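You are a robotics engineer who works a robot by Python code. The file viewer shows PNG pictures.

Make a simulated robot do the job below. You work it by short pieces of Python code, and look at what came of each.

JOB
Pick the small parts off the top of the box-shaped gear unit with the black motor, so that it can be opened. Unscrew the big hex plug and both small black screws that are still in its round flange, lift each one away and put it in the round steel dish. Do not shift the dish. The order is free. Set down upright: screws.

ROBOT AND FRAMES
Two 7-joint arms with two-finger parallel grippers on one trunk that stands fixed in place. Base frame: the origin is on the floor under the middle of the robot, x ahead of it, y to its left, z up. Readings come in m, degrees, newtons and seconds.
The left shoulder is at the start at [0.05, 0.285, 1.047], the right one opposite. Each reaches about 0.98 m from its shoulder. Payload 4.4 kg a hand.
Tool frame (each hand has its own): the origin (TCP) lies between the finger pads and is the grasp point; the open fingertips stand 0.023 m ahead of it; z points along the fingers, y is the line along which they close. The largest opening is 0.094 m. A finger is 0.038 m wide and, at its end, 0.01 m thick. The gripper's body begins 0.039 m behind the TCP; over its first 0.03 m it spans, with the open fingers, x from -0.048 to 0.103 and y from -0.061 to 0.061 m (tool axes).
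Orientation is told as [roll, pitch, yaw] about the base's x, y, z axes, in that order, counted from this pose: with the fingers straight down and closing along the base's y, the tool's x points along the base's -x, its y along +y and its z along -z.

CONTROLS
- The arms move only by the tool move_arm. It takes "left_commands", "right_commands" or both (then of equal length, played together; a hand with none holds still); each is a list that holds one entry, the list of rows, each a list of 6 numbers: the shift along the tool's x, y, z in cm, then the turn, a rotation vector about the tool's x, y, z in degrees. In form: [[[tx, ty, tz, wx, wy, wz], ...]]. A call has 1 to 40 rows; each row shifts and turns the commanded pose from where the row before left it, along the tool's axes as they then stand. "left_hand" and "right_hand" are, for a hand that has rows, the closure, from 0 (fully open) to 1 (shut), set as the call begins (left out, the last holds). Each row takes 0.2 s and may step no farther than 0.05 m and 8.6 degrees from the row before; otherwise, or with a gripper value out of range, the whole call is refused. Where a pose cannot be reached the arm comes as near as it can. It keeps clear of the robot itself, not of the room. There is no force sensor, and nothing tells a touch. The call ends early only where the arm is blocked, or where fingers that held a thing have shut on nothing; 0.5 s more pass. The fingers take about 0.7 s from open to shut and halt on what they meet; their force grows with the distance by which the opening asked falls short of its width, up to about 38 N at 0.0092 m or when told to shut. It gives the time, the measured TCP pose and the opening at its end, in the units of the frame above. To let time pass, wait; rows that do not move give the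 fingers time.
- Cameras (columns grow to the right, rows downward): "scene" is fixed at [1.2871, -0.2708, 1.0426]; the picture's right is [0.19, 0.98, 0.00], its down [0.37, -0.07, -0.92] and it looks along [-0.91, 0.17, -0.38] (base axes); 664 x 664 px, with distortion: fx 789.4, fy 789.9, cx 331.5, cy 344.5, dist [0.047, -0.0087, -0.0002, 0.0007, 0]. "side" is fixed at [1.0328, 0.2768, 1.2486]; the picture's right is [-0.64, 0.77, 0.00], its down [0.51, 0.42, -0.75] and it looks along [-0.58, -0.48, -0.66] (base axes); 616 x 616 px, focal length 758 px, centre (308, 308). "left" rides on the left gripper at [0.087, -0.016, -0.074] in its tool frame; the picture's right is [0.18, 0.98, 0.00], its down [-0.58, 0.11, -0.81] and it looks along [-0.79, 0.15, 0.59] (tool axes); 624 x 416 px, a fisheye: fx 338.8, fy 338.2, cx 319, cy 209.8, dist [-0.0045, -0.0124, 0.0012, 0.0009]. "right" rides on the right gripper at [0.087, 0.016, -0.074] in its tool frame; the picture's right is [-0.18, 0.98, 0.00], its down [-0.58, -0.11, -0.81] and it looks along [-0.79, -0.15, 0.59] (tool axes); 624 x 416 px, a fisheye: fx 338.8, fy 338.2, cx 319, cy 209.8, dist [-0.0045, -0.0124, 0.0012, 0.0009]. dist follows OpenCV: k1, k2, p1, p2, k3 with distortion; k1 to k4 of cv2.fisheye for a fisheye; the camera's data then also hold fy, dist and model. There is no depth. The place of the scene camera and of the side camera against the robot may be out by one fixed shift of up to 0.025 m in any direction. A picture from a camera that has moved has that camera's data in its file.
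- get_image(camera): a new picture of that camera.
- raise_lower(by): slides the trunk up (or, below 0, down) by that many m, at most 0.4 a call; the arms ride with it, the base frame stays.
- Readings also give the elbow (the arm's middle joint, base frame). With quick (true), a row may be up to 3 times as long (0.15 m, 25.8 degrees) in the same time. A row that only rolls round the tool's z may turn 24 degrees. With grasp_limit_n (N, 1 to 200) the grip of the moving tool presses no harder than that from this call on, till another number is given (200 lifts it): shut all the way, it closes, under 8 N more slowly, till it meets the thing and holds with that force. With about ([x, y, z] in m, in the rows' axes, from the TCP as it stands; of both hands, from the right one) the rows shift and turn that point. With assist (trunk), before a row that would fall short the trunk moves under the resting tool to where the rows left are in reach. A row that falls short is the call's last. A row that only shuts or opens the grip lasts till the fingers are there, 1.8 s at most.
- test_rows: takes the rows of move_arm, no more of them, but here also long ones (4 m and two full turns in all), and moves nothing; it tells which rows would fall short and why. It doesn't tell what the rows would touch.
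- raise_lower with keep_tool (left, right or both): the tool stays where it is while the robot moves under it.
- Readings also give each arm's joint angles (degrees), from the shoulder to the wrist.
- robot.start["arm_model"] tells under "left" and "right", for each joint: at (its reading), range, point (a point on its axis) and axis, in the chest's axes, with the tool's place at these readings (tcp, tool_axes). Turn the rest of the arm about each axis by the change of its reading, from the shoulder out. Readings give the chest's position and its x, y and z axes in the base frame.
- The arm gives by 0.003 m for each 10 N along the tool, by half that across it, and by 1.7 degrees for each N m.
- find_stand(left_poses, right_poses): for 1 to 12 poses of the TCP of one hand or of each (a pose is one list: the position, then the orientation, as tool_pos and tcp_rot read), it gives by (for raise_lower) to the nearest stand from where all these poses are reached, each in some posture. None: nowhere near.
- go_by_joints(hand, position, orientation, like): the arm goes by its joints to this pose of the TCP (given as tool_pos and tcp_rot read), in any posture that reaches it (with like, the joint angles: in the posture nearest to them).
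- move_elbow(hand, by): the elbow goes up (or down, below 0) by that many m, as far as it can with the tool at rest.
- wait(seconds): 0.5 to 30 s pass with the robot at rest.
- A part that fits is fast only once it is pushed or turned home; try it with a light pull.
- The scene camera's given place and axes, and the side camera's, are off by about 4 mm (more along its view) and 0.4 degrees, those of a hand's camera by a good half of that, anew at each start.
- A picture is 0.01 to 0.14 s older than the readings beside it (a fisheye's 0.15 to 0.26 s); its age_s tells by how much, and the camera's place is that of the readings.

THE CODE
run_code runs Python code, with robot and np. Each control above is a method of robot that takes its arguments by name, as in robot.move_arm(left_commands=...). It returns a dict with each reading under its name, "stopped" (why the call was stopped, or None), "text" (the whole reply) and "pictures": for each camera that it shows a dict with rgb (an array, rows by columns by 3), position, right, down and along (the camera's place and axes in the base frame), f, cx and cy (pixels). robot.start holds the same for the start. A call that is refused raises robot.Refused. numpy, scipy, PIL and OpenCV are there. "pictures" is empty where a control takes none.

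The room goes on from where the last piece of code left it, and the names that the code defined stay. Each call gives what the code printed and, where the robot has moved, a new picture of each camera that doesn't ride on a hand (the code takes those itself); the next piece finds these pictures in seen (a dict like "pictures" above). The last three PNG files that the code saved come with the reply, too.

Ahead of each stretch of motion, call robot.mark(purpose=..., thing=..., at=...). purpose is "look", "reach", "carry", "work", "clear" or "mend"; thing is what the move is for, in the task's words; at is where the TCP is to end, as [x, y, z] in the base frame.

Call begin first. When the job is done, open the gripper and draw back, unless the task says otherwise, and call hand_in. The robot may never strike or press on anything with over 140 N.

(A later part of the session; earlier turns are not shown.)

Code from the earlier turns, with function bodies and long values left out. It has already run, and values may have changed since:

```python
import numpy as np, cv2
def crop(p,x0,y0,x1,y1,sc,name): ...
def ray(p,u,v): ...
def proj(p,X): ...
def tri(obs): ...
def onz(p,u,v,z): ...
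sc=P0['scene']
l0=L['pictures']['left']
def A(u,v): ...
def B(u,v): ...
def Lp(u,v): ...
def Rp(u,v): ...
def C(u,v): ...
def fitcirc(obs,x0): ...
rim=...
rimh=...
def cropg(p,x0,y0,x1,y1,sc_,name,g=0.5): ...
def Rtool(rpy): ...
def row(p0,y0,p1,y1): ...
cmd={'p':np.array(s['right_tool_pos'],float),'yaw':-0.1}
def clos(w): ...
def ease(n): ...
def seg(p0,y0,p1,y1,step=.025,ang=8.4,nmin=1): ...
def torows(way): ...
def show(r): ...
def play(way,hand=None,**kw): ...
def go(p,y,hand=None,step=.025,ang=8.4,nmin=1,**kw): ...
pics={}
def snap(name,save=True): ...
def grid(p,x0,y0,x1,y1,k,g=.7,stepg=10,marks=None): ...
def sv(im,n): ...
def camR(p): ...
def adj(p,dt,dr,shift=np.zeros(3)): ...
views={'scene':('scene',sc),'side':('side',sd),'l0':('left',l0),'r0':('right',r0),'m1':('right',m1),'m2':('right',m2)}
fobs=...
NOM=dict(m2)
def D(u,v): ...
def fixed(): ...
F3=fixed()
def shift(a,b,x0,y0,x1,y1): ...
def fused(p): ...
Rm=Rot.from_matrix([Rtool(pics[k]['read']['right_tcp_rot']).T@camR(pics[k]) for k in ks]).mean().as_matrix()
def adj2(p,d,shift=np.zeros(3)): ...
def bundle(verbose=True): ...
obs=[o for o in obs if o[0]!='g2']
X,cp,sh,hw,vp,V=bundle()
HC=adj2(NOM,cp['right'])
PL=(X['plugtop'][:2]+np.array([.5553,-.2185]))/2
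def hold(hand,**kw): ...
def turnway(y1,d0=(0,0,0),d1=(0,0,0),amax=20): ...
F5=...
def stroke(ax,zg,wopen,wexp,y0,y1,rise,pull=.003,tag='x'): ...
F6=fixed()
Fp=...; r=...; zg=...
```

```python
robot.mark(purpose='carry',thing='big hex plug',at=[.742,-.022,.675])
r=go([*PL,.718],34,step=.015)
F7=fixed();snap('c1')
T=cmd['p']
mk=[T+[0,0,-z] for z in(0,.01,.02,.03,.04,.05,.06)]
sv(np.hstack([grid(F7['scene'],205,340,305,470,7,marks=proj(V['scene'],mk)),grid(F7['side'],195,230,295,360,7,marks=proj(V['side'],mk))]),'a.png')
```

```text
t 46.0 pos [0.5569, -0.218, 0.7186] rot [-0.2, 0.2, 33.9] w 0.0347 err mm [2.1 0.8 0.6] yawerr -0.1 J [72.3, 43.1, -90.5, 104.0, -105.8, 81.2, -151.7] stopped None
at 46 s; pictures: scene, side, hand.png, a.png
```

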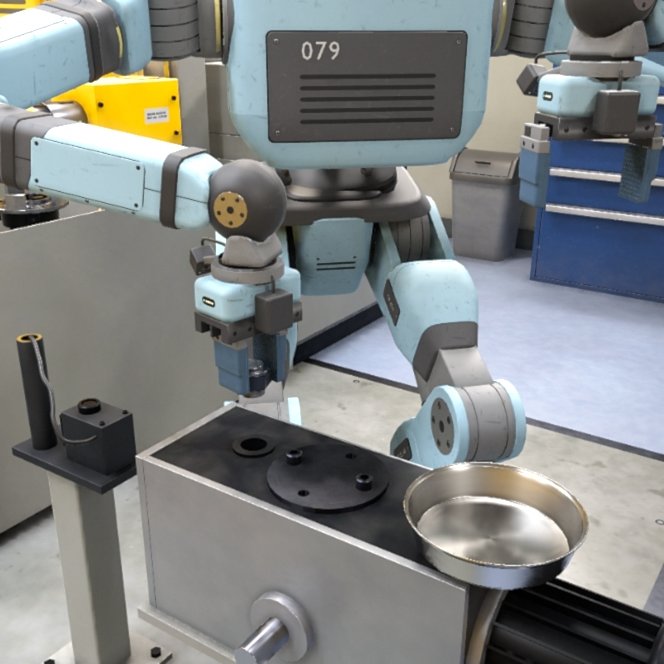

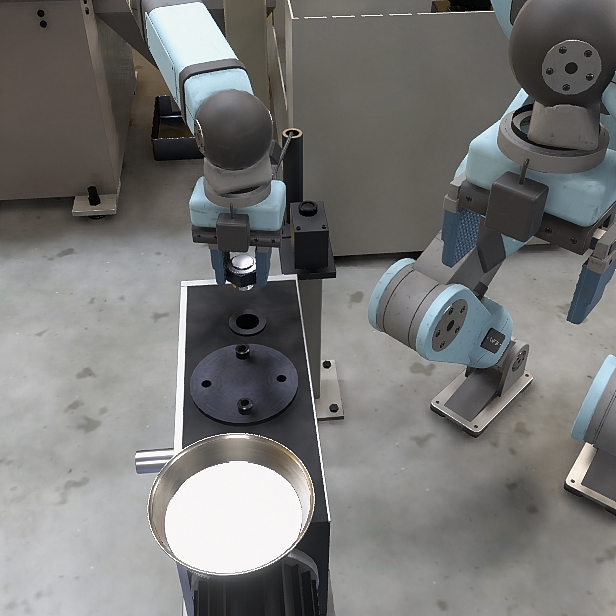

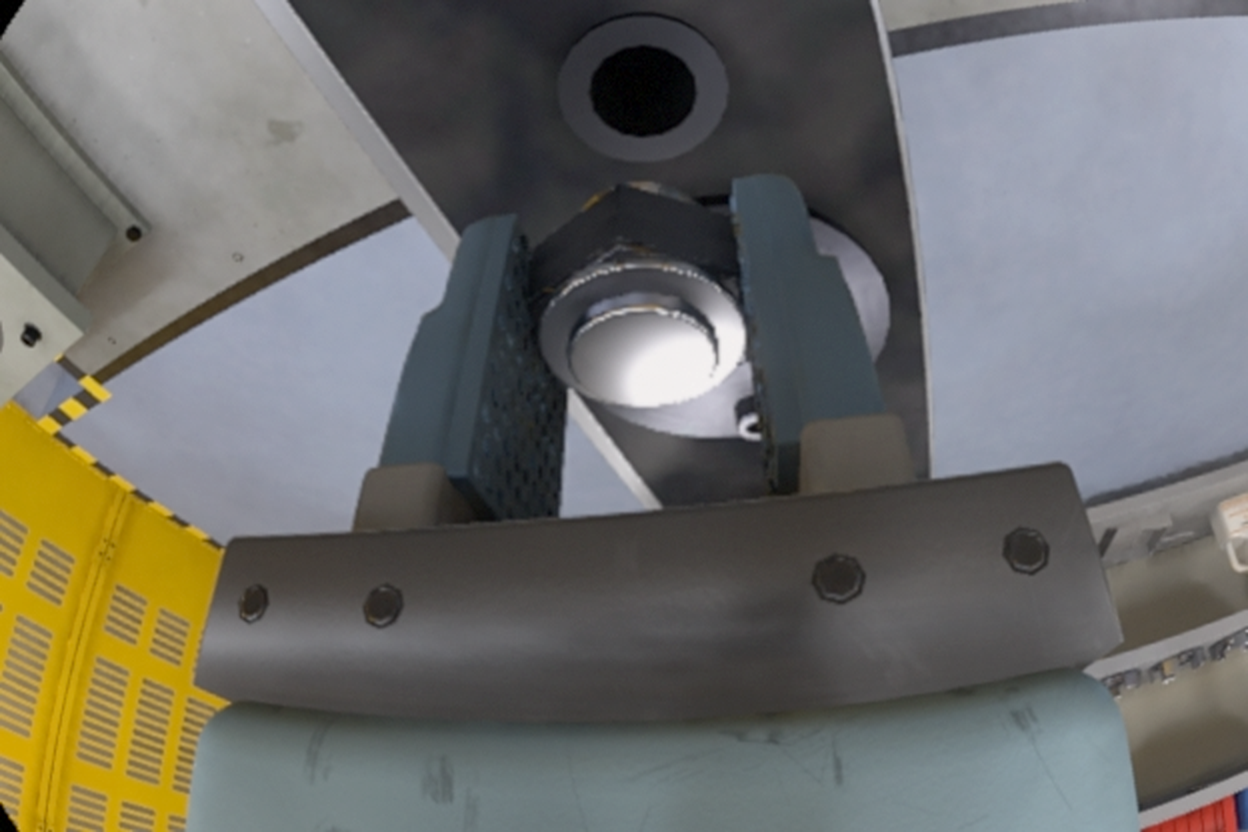

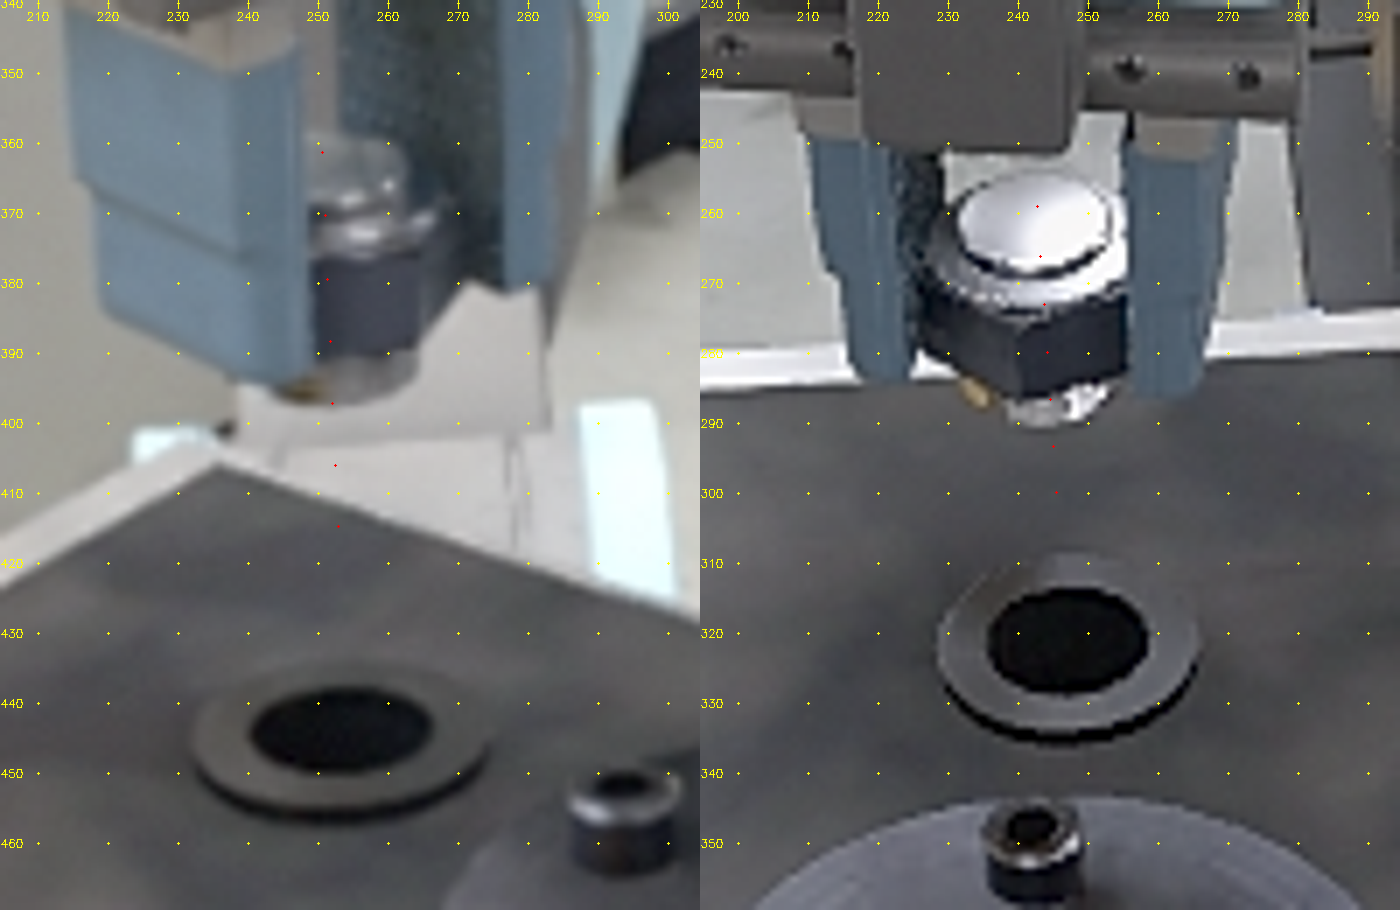

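```python
DC=np.array([.7643,-.041])
th=np.linspace(0,2*np.pi,60)
def circ(c,r,z): return np.c_[c[0]+r*np.cos(th),c[1]+r*np.sin(th),np.full(len(th),z)]
sv(grid(F7['scene'],390,450,630,664,5,g=.5,stepg=20),'a.png')
Lg=robot.get_image(camera='left')['pictures']['left']
sv(grid(Lg,100,20,320,170,5,g=.5,stepg=20),'b.png')
sv(grid(F7['side'],135,420,345,616,5,g=.5,stepg=20),'c.png')
```

```text
at 46 s; pictures: a.png, b.png, c.png
```

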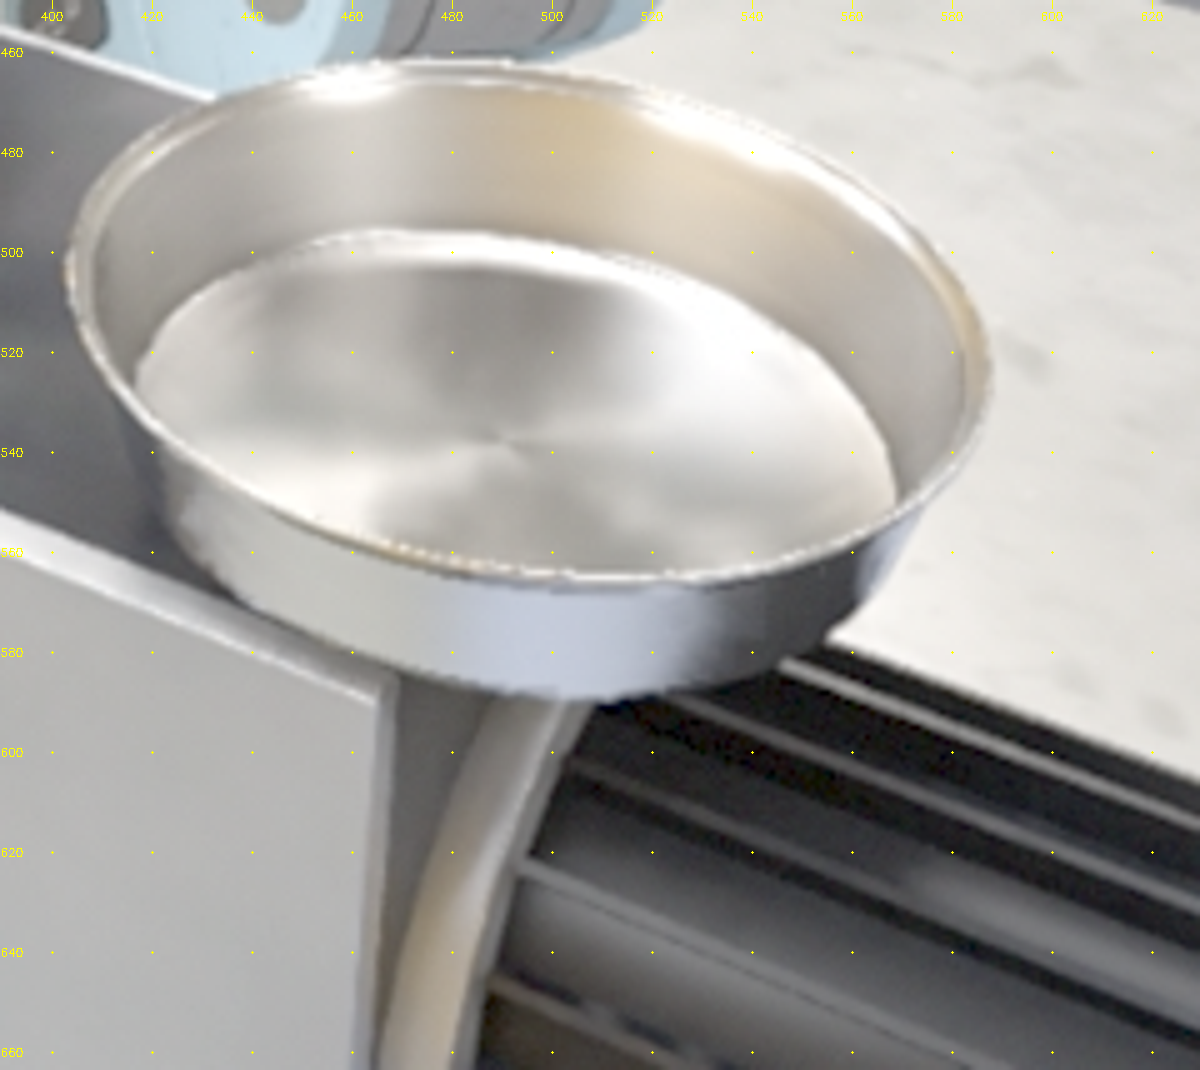

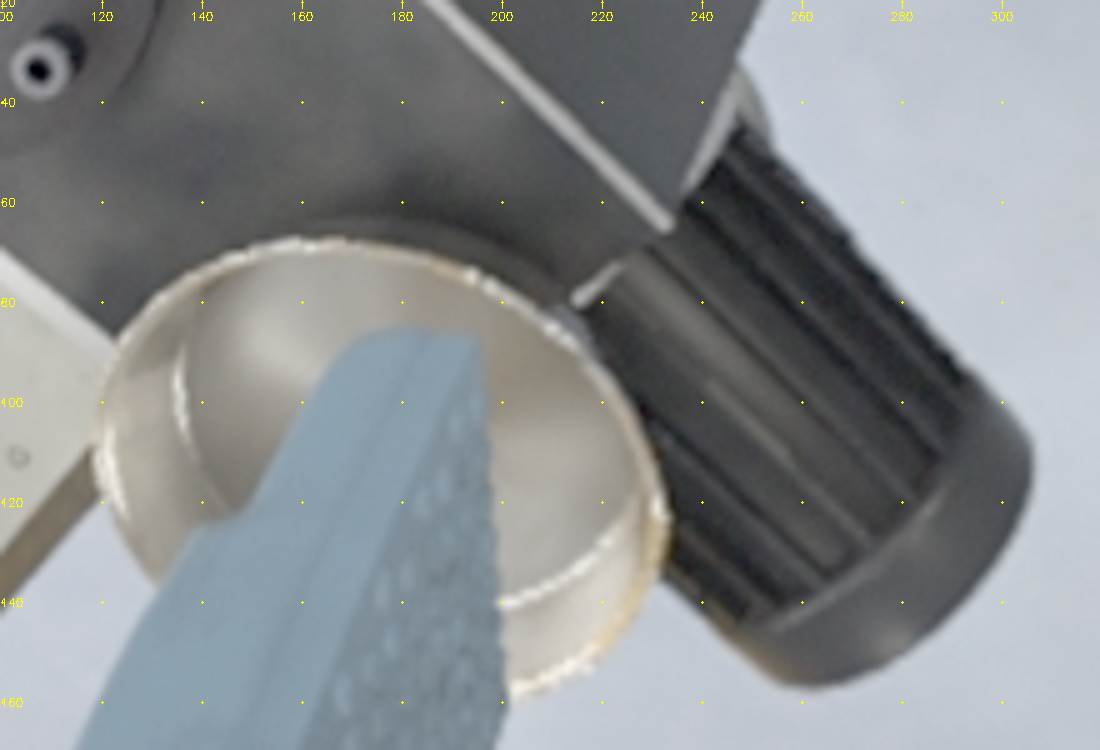

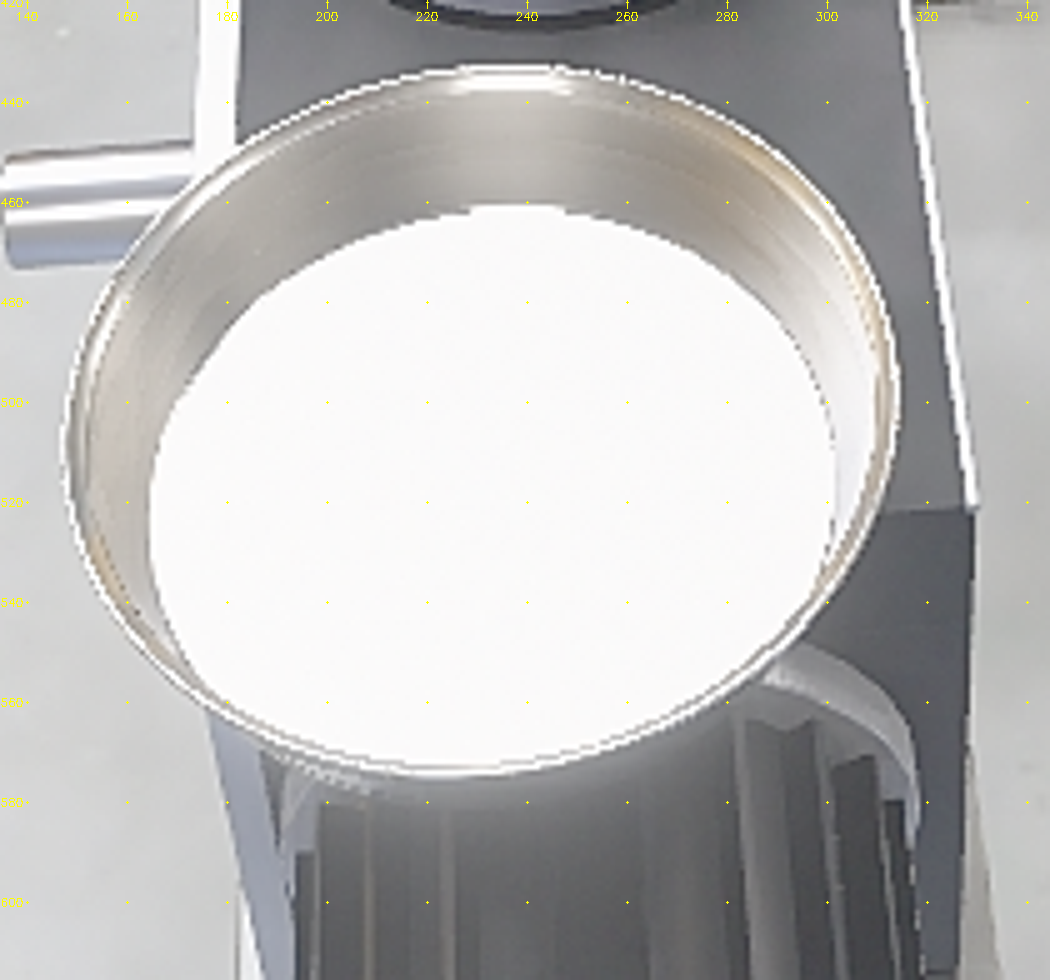

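```python
from scipy.optimize import differential_evolution
U=np.array([.715,.699]);Vv=np.array([-.699,.715])
def rect_dist(c,yaw,hx,hy,q):
    a=np.radians(yaw);d=q-c;l=np.abs([d[0]*np.cos(a)+d[1]*np.sin(a),-d[0]*np.sin(a)+d[1]*np.cos(a)])-[hx,hy]
    return np.linalg.norm(np.maximum(l,0))+min(max(l),0)
def rect_far(c,yaw,hx,hy):
    a=np.radians(yaw);l=np.abs([c[0]*np.cos(a)+c[1]*np.sin(a),-c[0]*np.sin(a)+c[1]*np.cos(a)])+[hx,hy]
    return np.linalg.norm(l)
def clear(x):
    P,Aa,Bb=[x[i]*U+x[i+1]*Vv for i in(0,3,6)];yp,ya,yb=x[2],x[5],x[8]
    return np.array([.066-rect_far(P,yp,.019,.034),.065-rect_far(Aa,ya,.019,.023),.065-rect_far(Bb,yb,.019,.023),
      rect_dist(Aa,ya,.0195,.026,P)-.02,rect_dist(Bb,yb,.0195,.026,P)-.02,rect_dist(Bb,yb,.019,.024,Aa)-.008])
res=differential_evolution(lambda x:-clear(x).min(),[(-.025,-.004),(0,.03),(-90,34),(-.035,.004),(-.035,.035),(-60,34),(-.035,.004),(-.035,.035),(-60,34)],seed=1,maxiter=300,tol=1e-4)
print(res.x,clear(res.x))
```

```text
[ -0.004    0.0295 -37.9229  -0.0257  -0.0125 -59.999    0.004   -0.0285
  22.1948] [0.0066 0.0066 0.0066 0.0066 0.0066 0.0066]
at 46 s; pictures: none, as the robot has not moved
```

```python
for um in(.006,.010,.015):
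  for yr in((-60,-15),(-60,34)):
    res=differential_evolution(lambda x:-clear(x).min(),[(-.025,-.008),(0,.032),(-90,34),(-.035,um),(-.035,.035),yr,(-.035,um),(-.035,.035),yr],seed=1,maxiter=200,tol=1e-3)
    print(um,res.x,clear(res.x))
```

```text
0.006 [ -0.008    0.0297 -30.5129  -0.0267  -0.0123 -59.9124   0.006   -0.031
 -15.0118] [0.0058 0.0058 0.0058 0.0058 0.0198 0.0058]
0.006 [ -0.008    0.0287 -30.0855  -0.0248  -0.0145 -59.9432   0.006   -0.0283
  26.7779] [0.0065 0.0065 0.0065 0.0065 0.0065 0.0065]
0.01 [ -0.008    0.0292 -30.2843  -0.0257  -0.0135 -59.8366   0.01    -0.0279
 -59.9842] [0.0062 0.0062 0.0062 0.0062 0.0118 0.0062]
0.01 [ -0.008    0.0307 -31.0017  -0.0243  -0.0237  -1.3843   0.01    -0.01
 -23.764 ] [0.005  0.005  0.0221 0.005  0.005  0.005 ]
0.015 [ -0.008    0.028  -29.714   -0.0233  -0.0161 -59.9981   0.015   -0.0239
 -56.9353] [0.0071 0.0071 0.0071 0.0071 0.0077 0.0071]
0.015 [ -0.008    0.0273 -29.2543  -0.0215  -0.0179 -59.6858   0.015   -0.0245
  13.3344] [0.0076 0.0076 0.0076 0.0076 0.0077 0.0076]
at 46 s; pictures: none, as the robot has not moved
```

```python
def path(wps,y1,step=.028,ang=8.4,blend=.02,yfrac=(0,1)):
    P=[cmd['p'].copy()]+[np.array(w,float) for w in wps];dense=[P[0]]
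    for i in range(1,len(P)-1):
        a,b,c=P[i-1],P[i],P[i+1];ra=min(blend,np.linalg.norm(a-b)/2);rc=min(blend,np.linalg.norm(c-b)/2)
        s0=b+(a-b)/np.linalg.norm(a-b)*ra;s1=b+(c-b)/np.linalg.norm(c-b)*rc
        dense+=[(1-t)**2*s0+2*t*(1-t)*b+t*t*s1 for t in np.linspace(0,1,12)]
    dense.append(P[-1]);dense=np.array(dense)
    dd=np.diff(dense,axis=0)*[1,1,2.]   # vertical stretches go at half pace
    sl=np.r_[0,np.cumsum(np.linalg.norm(dd,axis=1))];Lt=sl[-1];y0=cmd['yaw'];n=2
    while True:
        f=ease(n);ys=y0+(y1-y0)*np.clip((f-yfrac[0])/(yfrac[1]-yfrac[0]),0,1)
        if np.diff(np.r_[0,f]).max()*Lt<=step and np.abs(np.diff(np.r_[y0,ys])).max()<=ang: break
        n+=1
    return [(np.array([np.interp(t*Lt,sl,dense[:,k]) for k in range(3)]),float(y)) for t,y in zip(f,ys)]
PP=DC-.008*U+.029*Vv;print(PP)
w=path([[*PP,.720],[*PP,.674]],-30,yfrac=(0,.7));print(len(w))
t=robot.test_rows(right_commands=[torows(w)])['text'];print(t)
if 'every row' in t:
    robot.mark(purpose='carry',thing='big hex plug',at=[*PP,.667])
    r=play(w)
    F8=fixed();snap('c2')
    mk=[cmd['p']+[0,0,-z] for z in(0,.0347)]+[[*PP,.632]]
    sv(grid(F8['scene'],420,430,570,560,7,marks=proj(V['scene'],mk)),'a.png')
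```

```text
[ 0.7383 -0.0259]
15
every row is in reach
t 49.4 pos [0.7384, -0.0281, 0.6733] rot [0.2, -0.1, -30.1] w 0.0347 err mm [ 0.1 -2.2 -0.7] yawerr -0.1 J [71.1, 3.8, -85.5, 48.2, -106.4, 79.6, -104.7] stopped None
at 49 s; pictures: scene, side, hand.png, a.png
```

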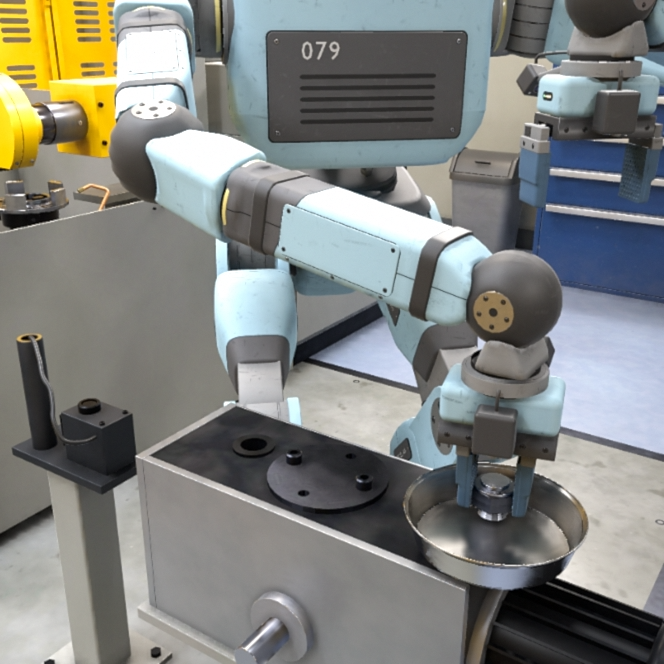

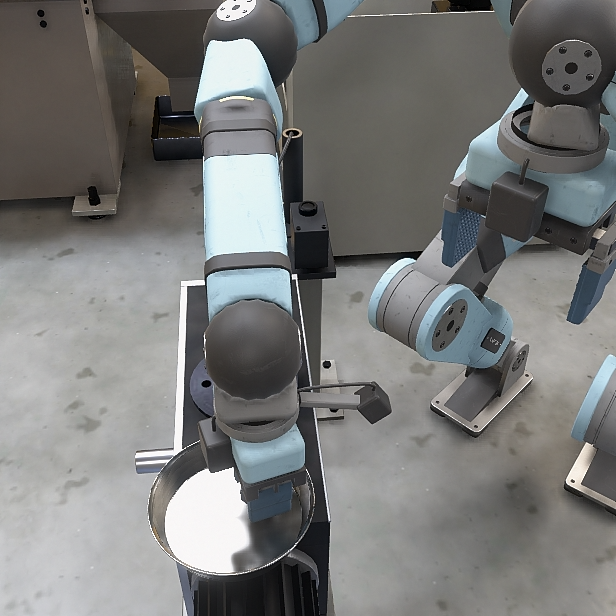

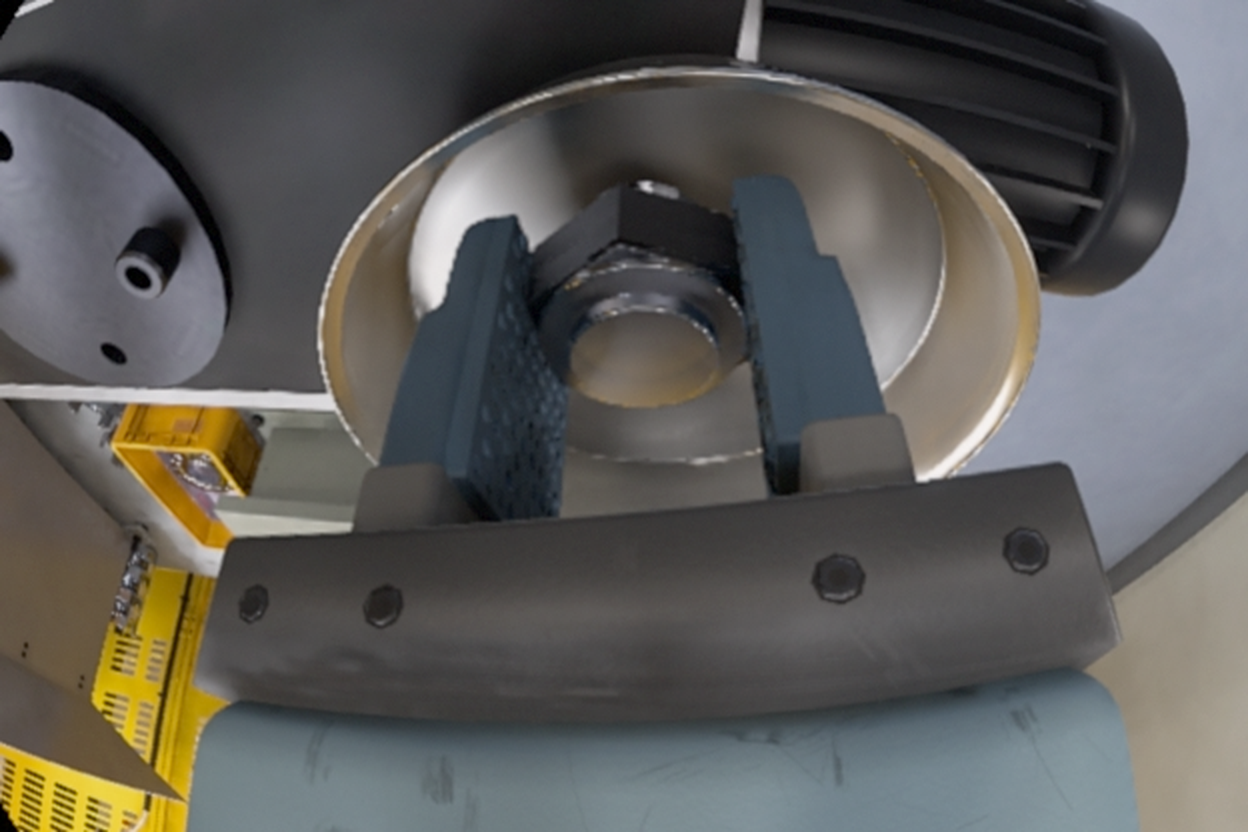

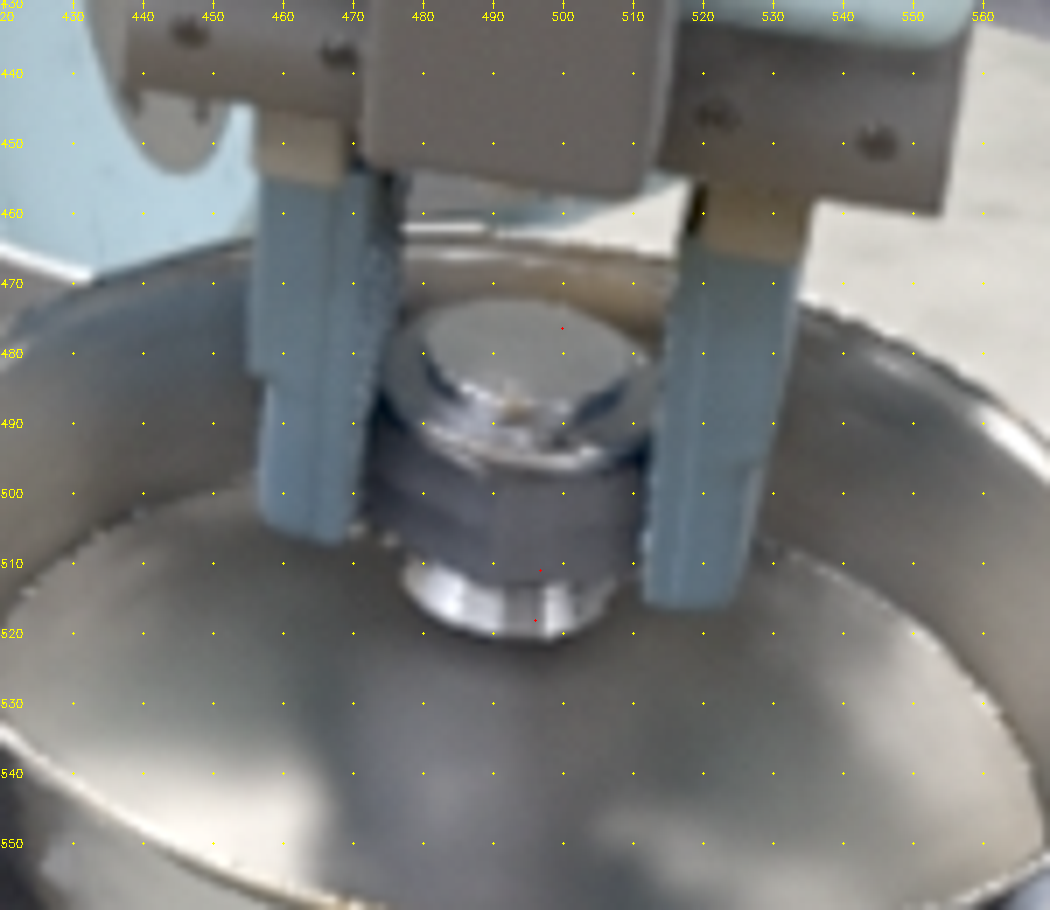

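```python
c2=snap('c2',False)
print(c2['position']-camR(c2)@Rm.T@NOM['position'])
sv(grid(c2,0,20,300,250,4),'a.png');sv(grid(c2,270,20,570,250,4),'b.png')
```

```text
[ 0.7405 -0.0275  0.6715]
at 49 s; pictures: a.png, b.png
```

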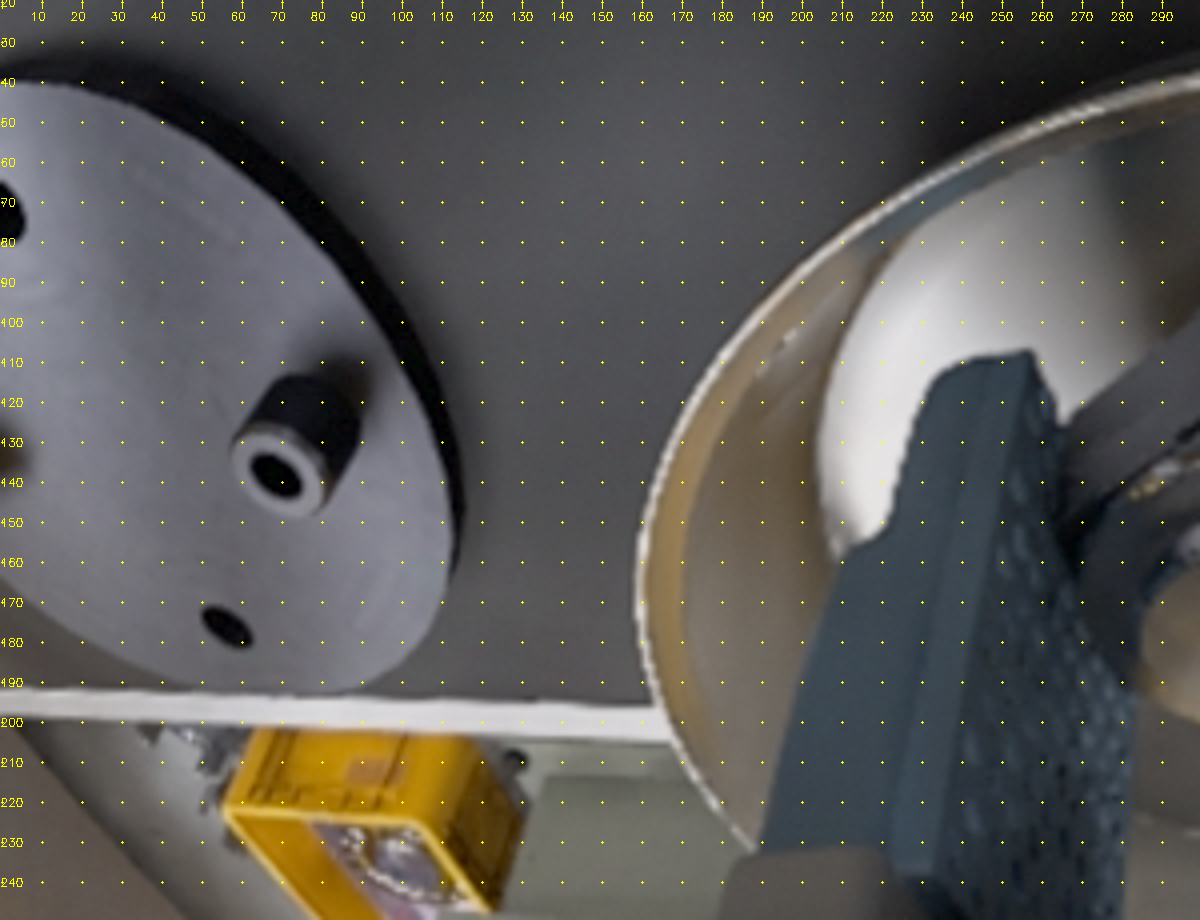

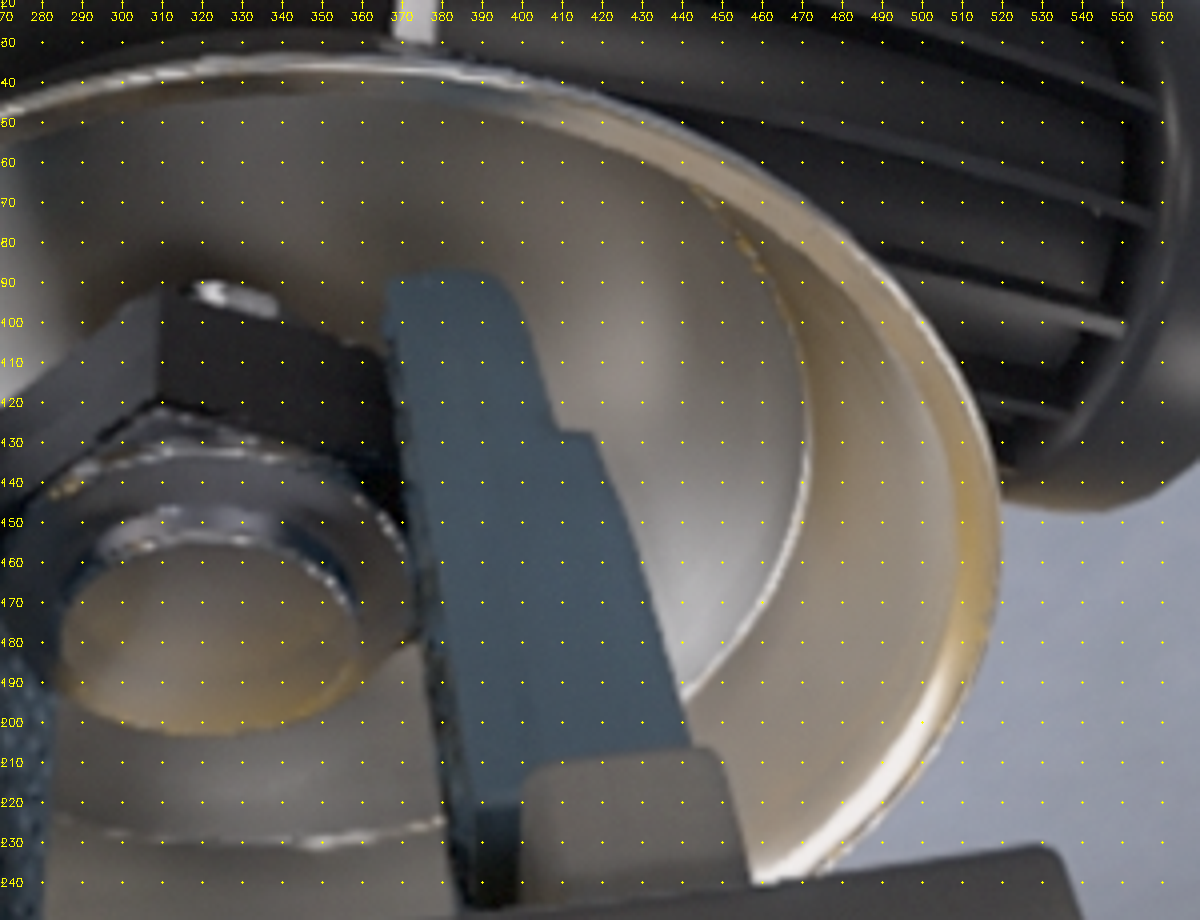

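```python
def fusedread(p):
    q=fused(p);Rt=camR(q)@Rm.T;rd=dict(p['read']);rd['right_tool_pos']=q['position']-Rt@NOM['position'];return rd
views['c2']=('right',fused(c2))
obs+=[('c2','s2top',68.8,138.2,.6),('c2','h1',56.2,176.2,.6)]
rdc=fusedread(c2);print(rdc['right_tool_pos'])
fobs+=[('scene',rdc,-1,-1,469.5,507.5,1.2),('scene',rdc,-1,1,511.5,516.3,1.2)]
X,cp,sh,hw,vp,V=bundle();HC=adj2(NOM,cp['right'])
flo=[('side',130+u/4-.5,410+v/4-.5) for u,v in((139,450),(425,205),(690,415),(200,295),(620,280),(180,585))]+[('scene',*C(u,v)[1:]) for u,v in((108,345),(350,226),(715,420),(600,285))]+[('r0',*Rp(650,596)[1:]),('r0',*Rp(760,550)[1:]),('l0',*Lp(464,390)[1:]),('l0',*Lp(760,550)[1:])]+[('c2',u,v) for u,v in((203.5,135),(211,100),(226,78),(250,63),(209,161),(450,72),(467,100),(472.5,130),(461.5,171),(442,194),(350,231),(300,229),(378,226))]
print('floor',fitcirc([(V[k],u,v) for k,u,v in flo],[.76,-.03,.63,.06]))
rimo=[('scene' if p is sc else 'side',u,v) for p,u,v in rim[:12]]+[('l0' if p is l0 else 'r0',u,v) for p,u,v in rimh]+[('c2',u,v) for u,v in((158.5,165),(177,110),(220,68),(270,46),(350,32.5),(440,49),(500,98),(519.5,155),(490,224),(178,222))]
print('rim',fitcirc([(V[k],u,v) for k,u,v in rimo],[.76,-.03,.66,.07]))
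print('plug top',tri([(V['c2'],321.5,179.3),(V['scene'],495.5,480)]))
```

```text
[ 0.7394 -0.0278  0.6724]
cost 17.960091618099433 [-0.  -0.1  0.2  0.3 -0.2 -0.4  0.1  0.6  0.1  0.6 -0.7  0.5  0.   0.4
  0.2 -0.1  0.2  0.1 -0.2 -0.2  0.2 -0.1 -0.2  0.2  0.1 -0.   0.6  0.2
 -1.  -0.2  0.4 -0.4 -0.5 -0.1  0.4  0.1  0.2 -0.1  0.1 -0.  -0.5  0.4
  0.6 -0.   0.9  0.1  0.4 -0.3  0.2  0.4  0.2 -0.8  0.4  0.2  0.6  0.1
 -0.2 -0.1 -0.2 -0.1 -0.2  0.1  0.1  0.  -0.  -0.2 -0.8 -0.1 -0.2  0.3
  1.3 -0.4 -1.5  0.4  0.6 -0.1  0.6 -1.  -0.3  0.3 -1.  -2.3 -0.6 -0.2
 -0.8  0.5 -0.   0.4 -0.7 -0.4]
plugtop [ 0.5544 -0.219   0.6465] [0.4 0.4 0.5]
s1top [ 0.6011 -0.183   0.6362] [0.4 0.4 0.5]
s2top [ 0.6601 -0.1246  0.6359] [0.5 0.5 0.5]
h1 [ 0.6601 -0.1829  0.6257] [0.6 0.5 0.6]
h2 [ 0.6013 -0.1246  0.6254] [0.5 0.5 0.6]
dish [ 0.7668 -0.0398  0.6313] [1.  0.9 1. ]
cin [ 0.5515 -0.326   0.6199] [0.6 0.7 0.8]
c1 [ 0.5498 -0.3394  0.6204] [0.6 0.7 0.8]
cin2 [ 0.4514 -0.2286  0.6176] [2.5 0.7 2.2]
scene [-0.2246  0.1422  1.6659] [0.0089 0.1716 0.1004] [ 0.2673 -0.2598 -0.0121]
side [-0.8779  0.1984  0.1445] [0.0561 0.4639 0.1737] [ 0.7112 -0.7413  0.2083]
left [-0.4157  0.4909  1.3187] [-0.0317 -0.0122 -0.0234] [ 0.4385  0.2153 -0.4743]
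right [-0.1574 -0.4164  8.0248] [-0.0521 -0.0122 -0.0165] [-0.2937  0.1915 -1.2571]
[ 0.0045 -0.0072 -0.0033] 0.018464878730344133
floor (array([ 0.7672, -0.0398,  0.632 ,  0.0633]), array([-0.2, -0.2,  1. ,  1.7, -1. ,  0.6, -0.4, -0.5,  0.1,  1.2,  1. ,
        1.6, -0.2,  0.7,  0.2,  0.8,  0.7, -1.2, -0.6,  0.1, -0.6, -1.1,
       -1. , -1.2, -0.6,  0.3, -1.2]))
rim (array([ 0.7667, -0.0394,  0.6607,  0.0749]), array([ 0.1,  0.3,  0.3, -0.1,  0.8,  1.8, -1.2,  0.1,  0.2,  0.1, -0.3,
        1.2, -0. , -0.5,  0.7, -0.8, -0.6, -0.2, -0.4,  0.4,  0.7, -0.2,
        1. , -0. ,  0. ,  0.3, -0.2,  0.1,  0.4, -0.9, -1.7, -2. ,  0.6]))
plug top (array([ 0.7391, -0.0275,  0.6698]), [np.float64(0.4), np.float64(0.4)])
at 49 s; pictures: none, as the robot has not moved
```

```python
DC=np.array([.7668,-.0396])
F8=fixed()
r=go(cmd['p']+[0,0,-.0078],-30,step=.003)
import time;time.sleep(.4)
F9=fixed();c3=snap('c3')
def move3d(Fa,Fb,Pt,bs,bd):
    a=shift(Fa['scene'],Fb['scene'],*bs);b=shift(Fa['side'],Fb['side'],*bd)
    J=np.vstack([np.stack([(proj(V[c],Pt+e*1e-3)-proj(V[c],Pt))[0] for e in np.eye(3)],1) for c in('scene','side')])
    return np.round(np.linalg.lstsq(J,np.r_[a[:2],b[:2]],rcond=None)[0],2),a,b
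print('hand moved mm',move3d(F8,F9,np.array([.75,-.03,.73]),(450,385,555,440),(238,440,302,500)))
print('plug px',shift(F8['scene'],F9['scene'],475,472,512,515),'dish px',shift(F8['scene'],F9['scene'],420,545,590,592))
sv(np.hstack([grid(F8['scene'],440,450,550,550,6),grid(F9['scene'],440,450,550,550,6)]),'a.png')
```

```text
t 50.4 pos [0.7393, -0.0269, 0.6689] rot [0.3, -0.1, -30.1] w 0.0347 err mm [ 1.  -1.   2.7] yawerr -0.1 J [70.8, 3.6, -85.6, 47.8, -106.5, 79.2, -104.9] stopped None
hand moved mm (array([-0.5 ,  0.73, -4.51]), array([0.21, 4.58, 1.  ]), array([1.29, 3.36, 0.99]))
plug px [0.36 4.15 0.94] dish px [-0.01  0.02  1.  ]
at 50 s; pictures: scene, side, hand.png, a.png
```

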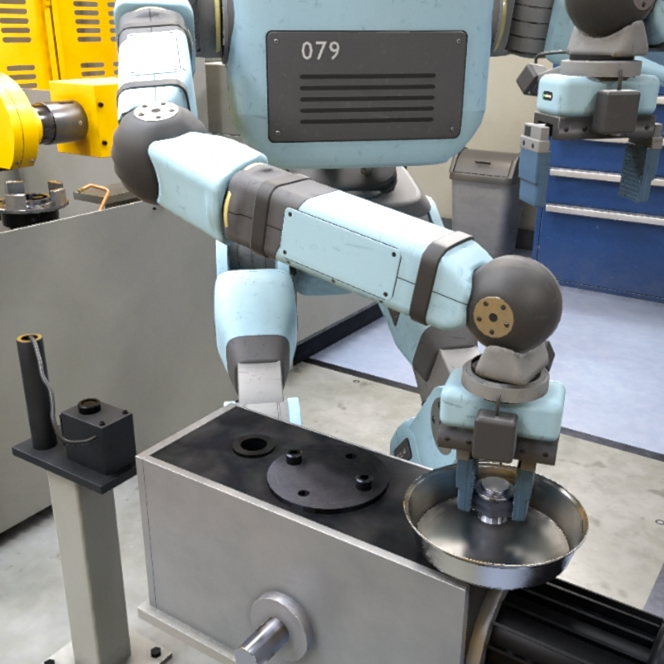

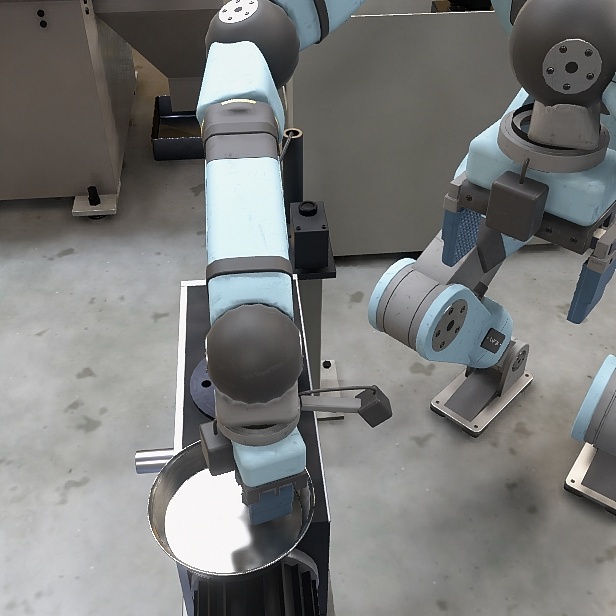

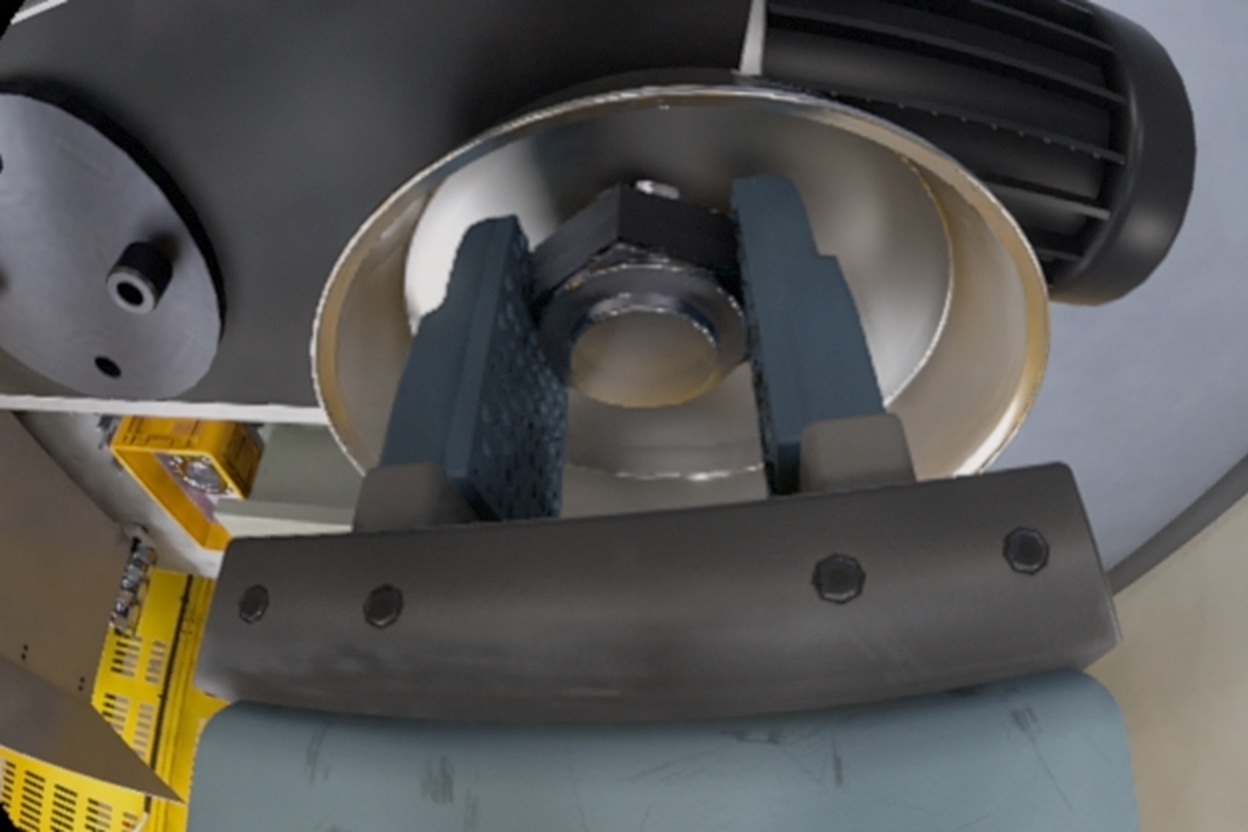

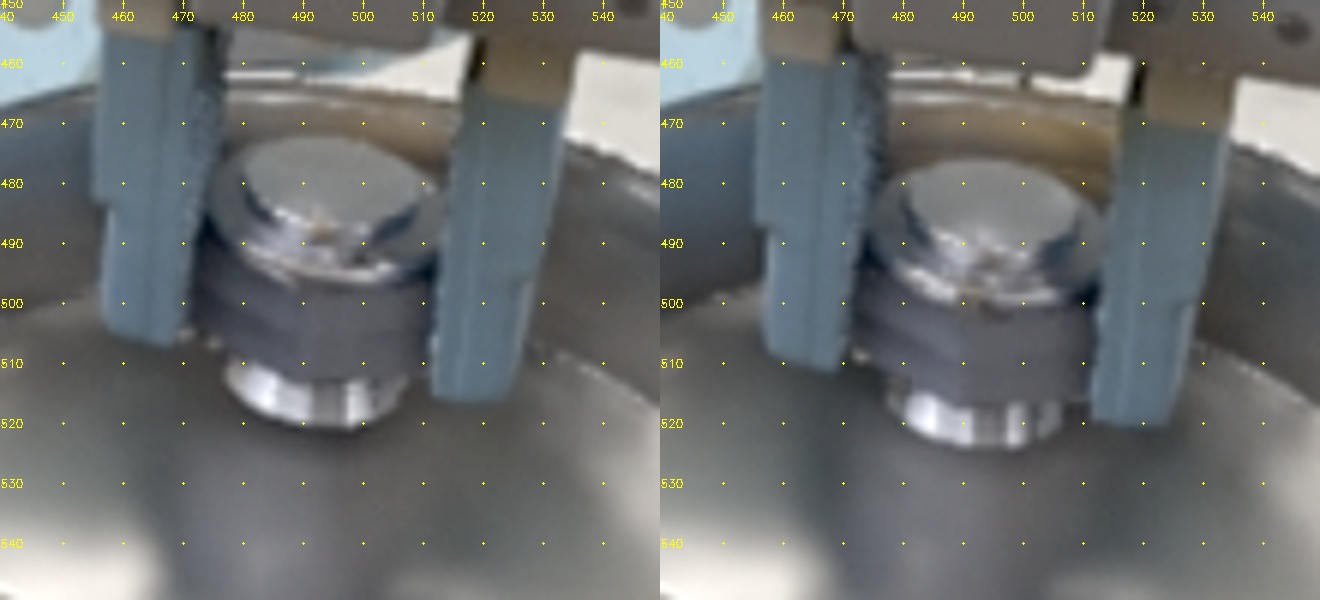

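```python
robot.mark(purpose='clear',thing='big hex plug',at=[*PP,.703])
r=hold(clos(.044))
F10=fixed()
print('hand moved mm',move3d(F9,F10,np.array([.75,-.03,.73]),(450,385,555,435),(238,440,302,480)))
print('plug px',shift(F9['scene'],F10['scene'],478,476,509,522))
r=go([*PP,.703],-30,step=.015)
S2=X['s2top'][:2].copy();S1=X['s1top'][:2].copy()
robot.mark(purpose='reach',thing='small black screw nearer the dish',at=[*S2,.651])
w=path([[*S2,.705],[*S2,.668]],-300,blend=.035);print(len(w))
t=robot.test_rows(right_commands=[torows(w)])['text'];print(t)
if 'every row' in t:
    r=play(w,hand=clos(.030))
time.sleep(.4);F11=fixed();snap('s2h')
print('plug px',shift(F9['scene'],F11['scene'],478,476,509,522),'dish px',shift(F8['scene'],F11['scene'],420,545,590,592))
sv(grid(pics['s2h'],230,60,420,220,6),'a.png')
```

```text
t 51.2 pos [0.7385, -0.0271, 0.6665] rot [-0.2, -0.3, -30.2] w 0.0438 err mm [ 0.2 -1.2  0.3] yawerr -0.2 J [70.8, 3.3, -85.9, 47.4, -106.6, 79.3, -104.9] stopped None
hand moved mm (array([-0.2 ,  0.26, -2.23]), array([-0.07,  2.21,  1.  ]), array([0.51, 1.76, 0.99]))
plug px [-0.79 -0.2   0.91]
t 52.4 pos [0.7402, -0.0273, 0.7031] rot [-0.1, -0.3, -30.2] w 0.0438 err mm [ 1.9 -1.4  0.1] yawerr -0.2 J [73.1, 4.8, -85.2, 50.9, -105.5, 82.1, -103.4] stopped None
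35
every row is in reach
t 59.7 pos [0.6606, -0.1249, 0.6681] rot [0.1, -0.1, 60.0] w 0.03 err mm [ 0.5 -0.3  0.1] yawerr 0.0 J [50.5, 17.9, -56.8, 76.8, -130.6, 96.5, 165.2] stopped None
plug px [-0.61 -0.28  0.67] dish px [ 0.28 -0.02  0.96]
at 60 s; pictures: scene, side, hand.png, a.png
```

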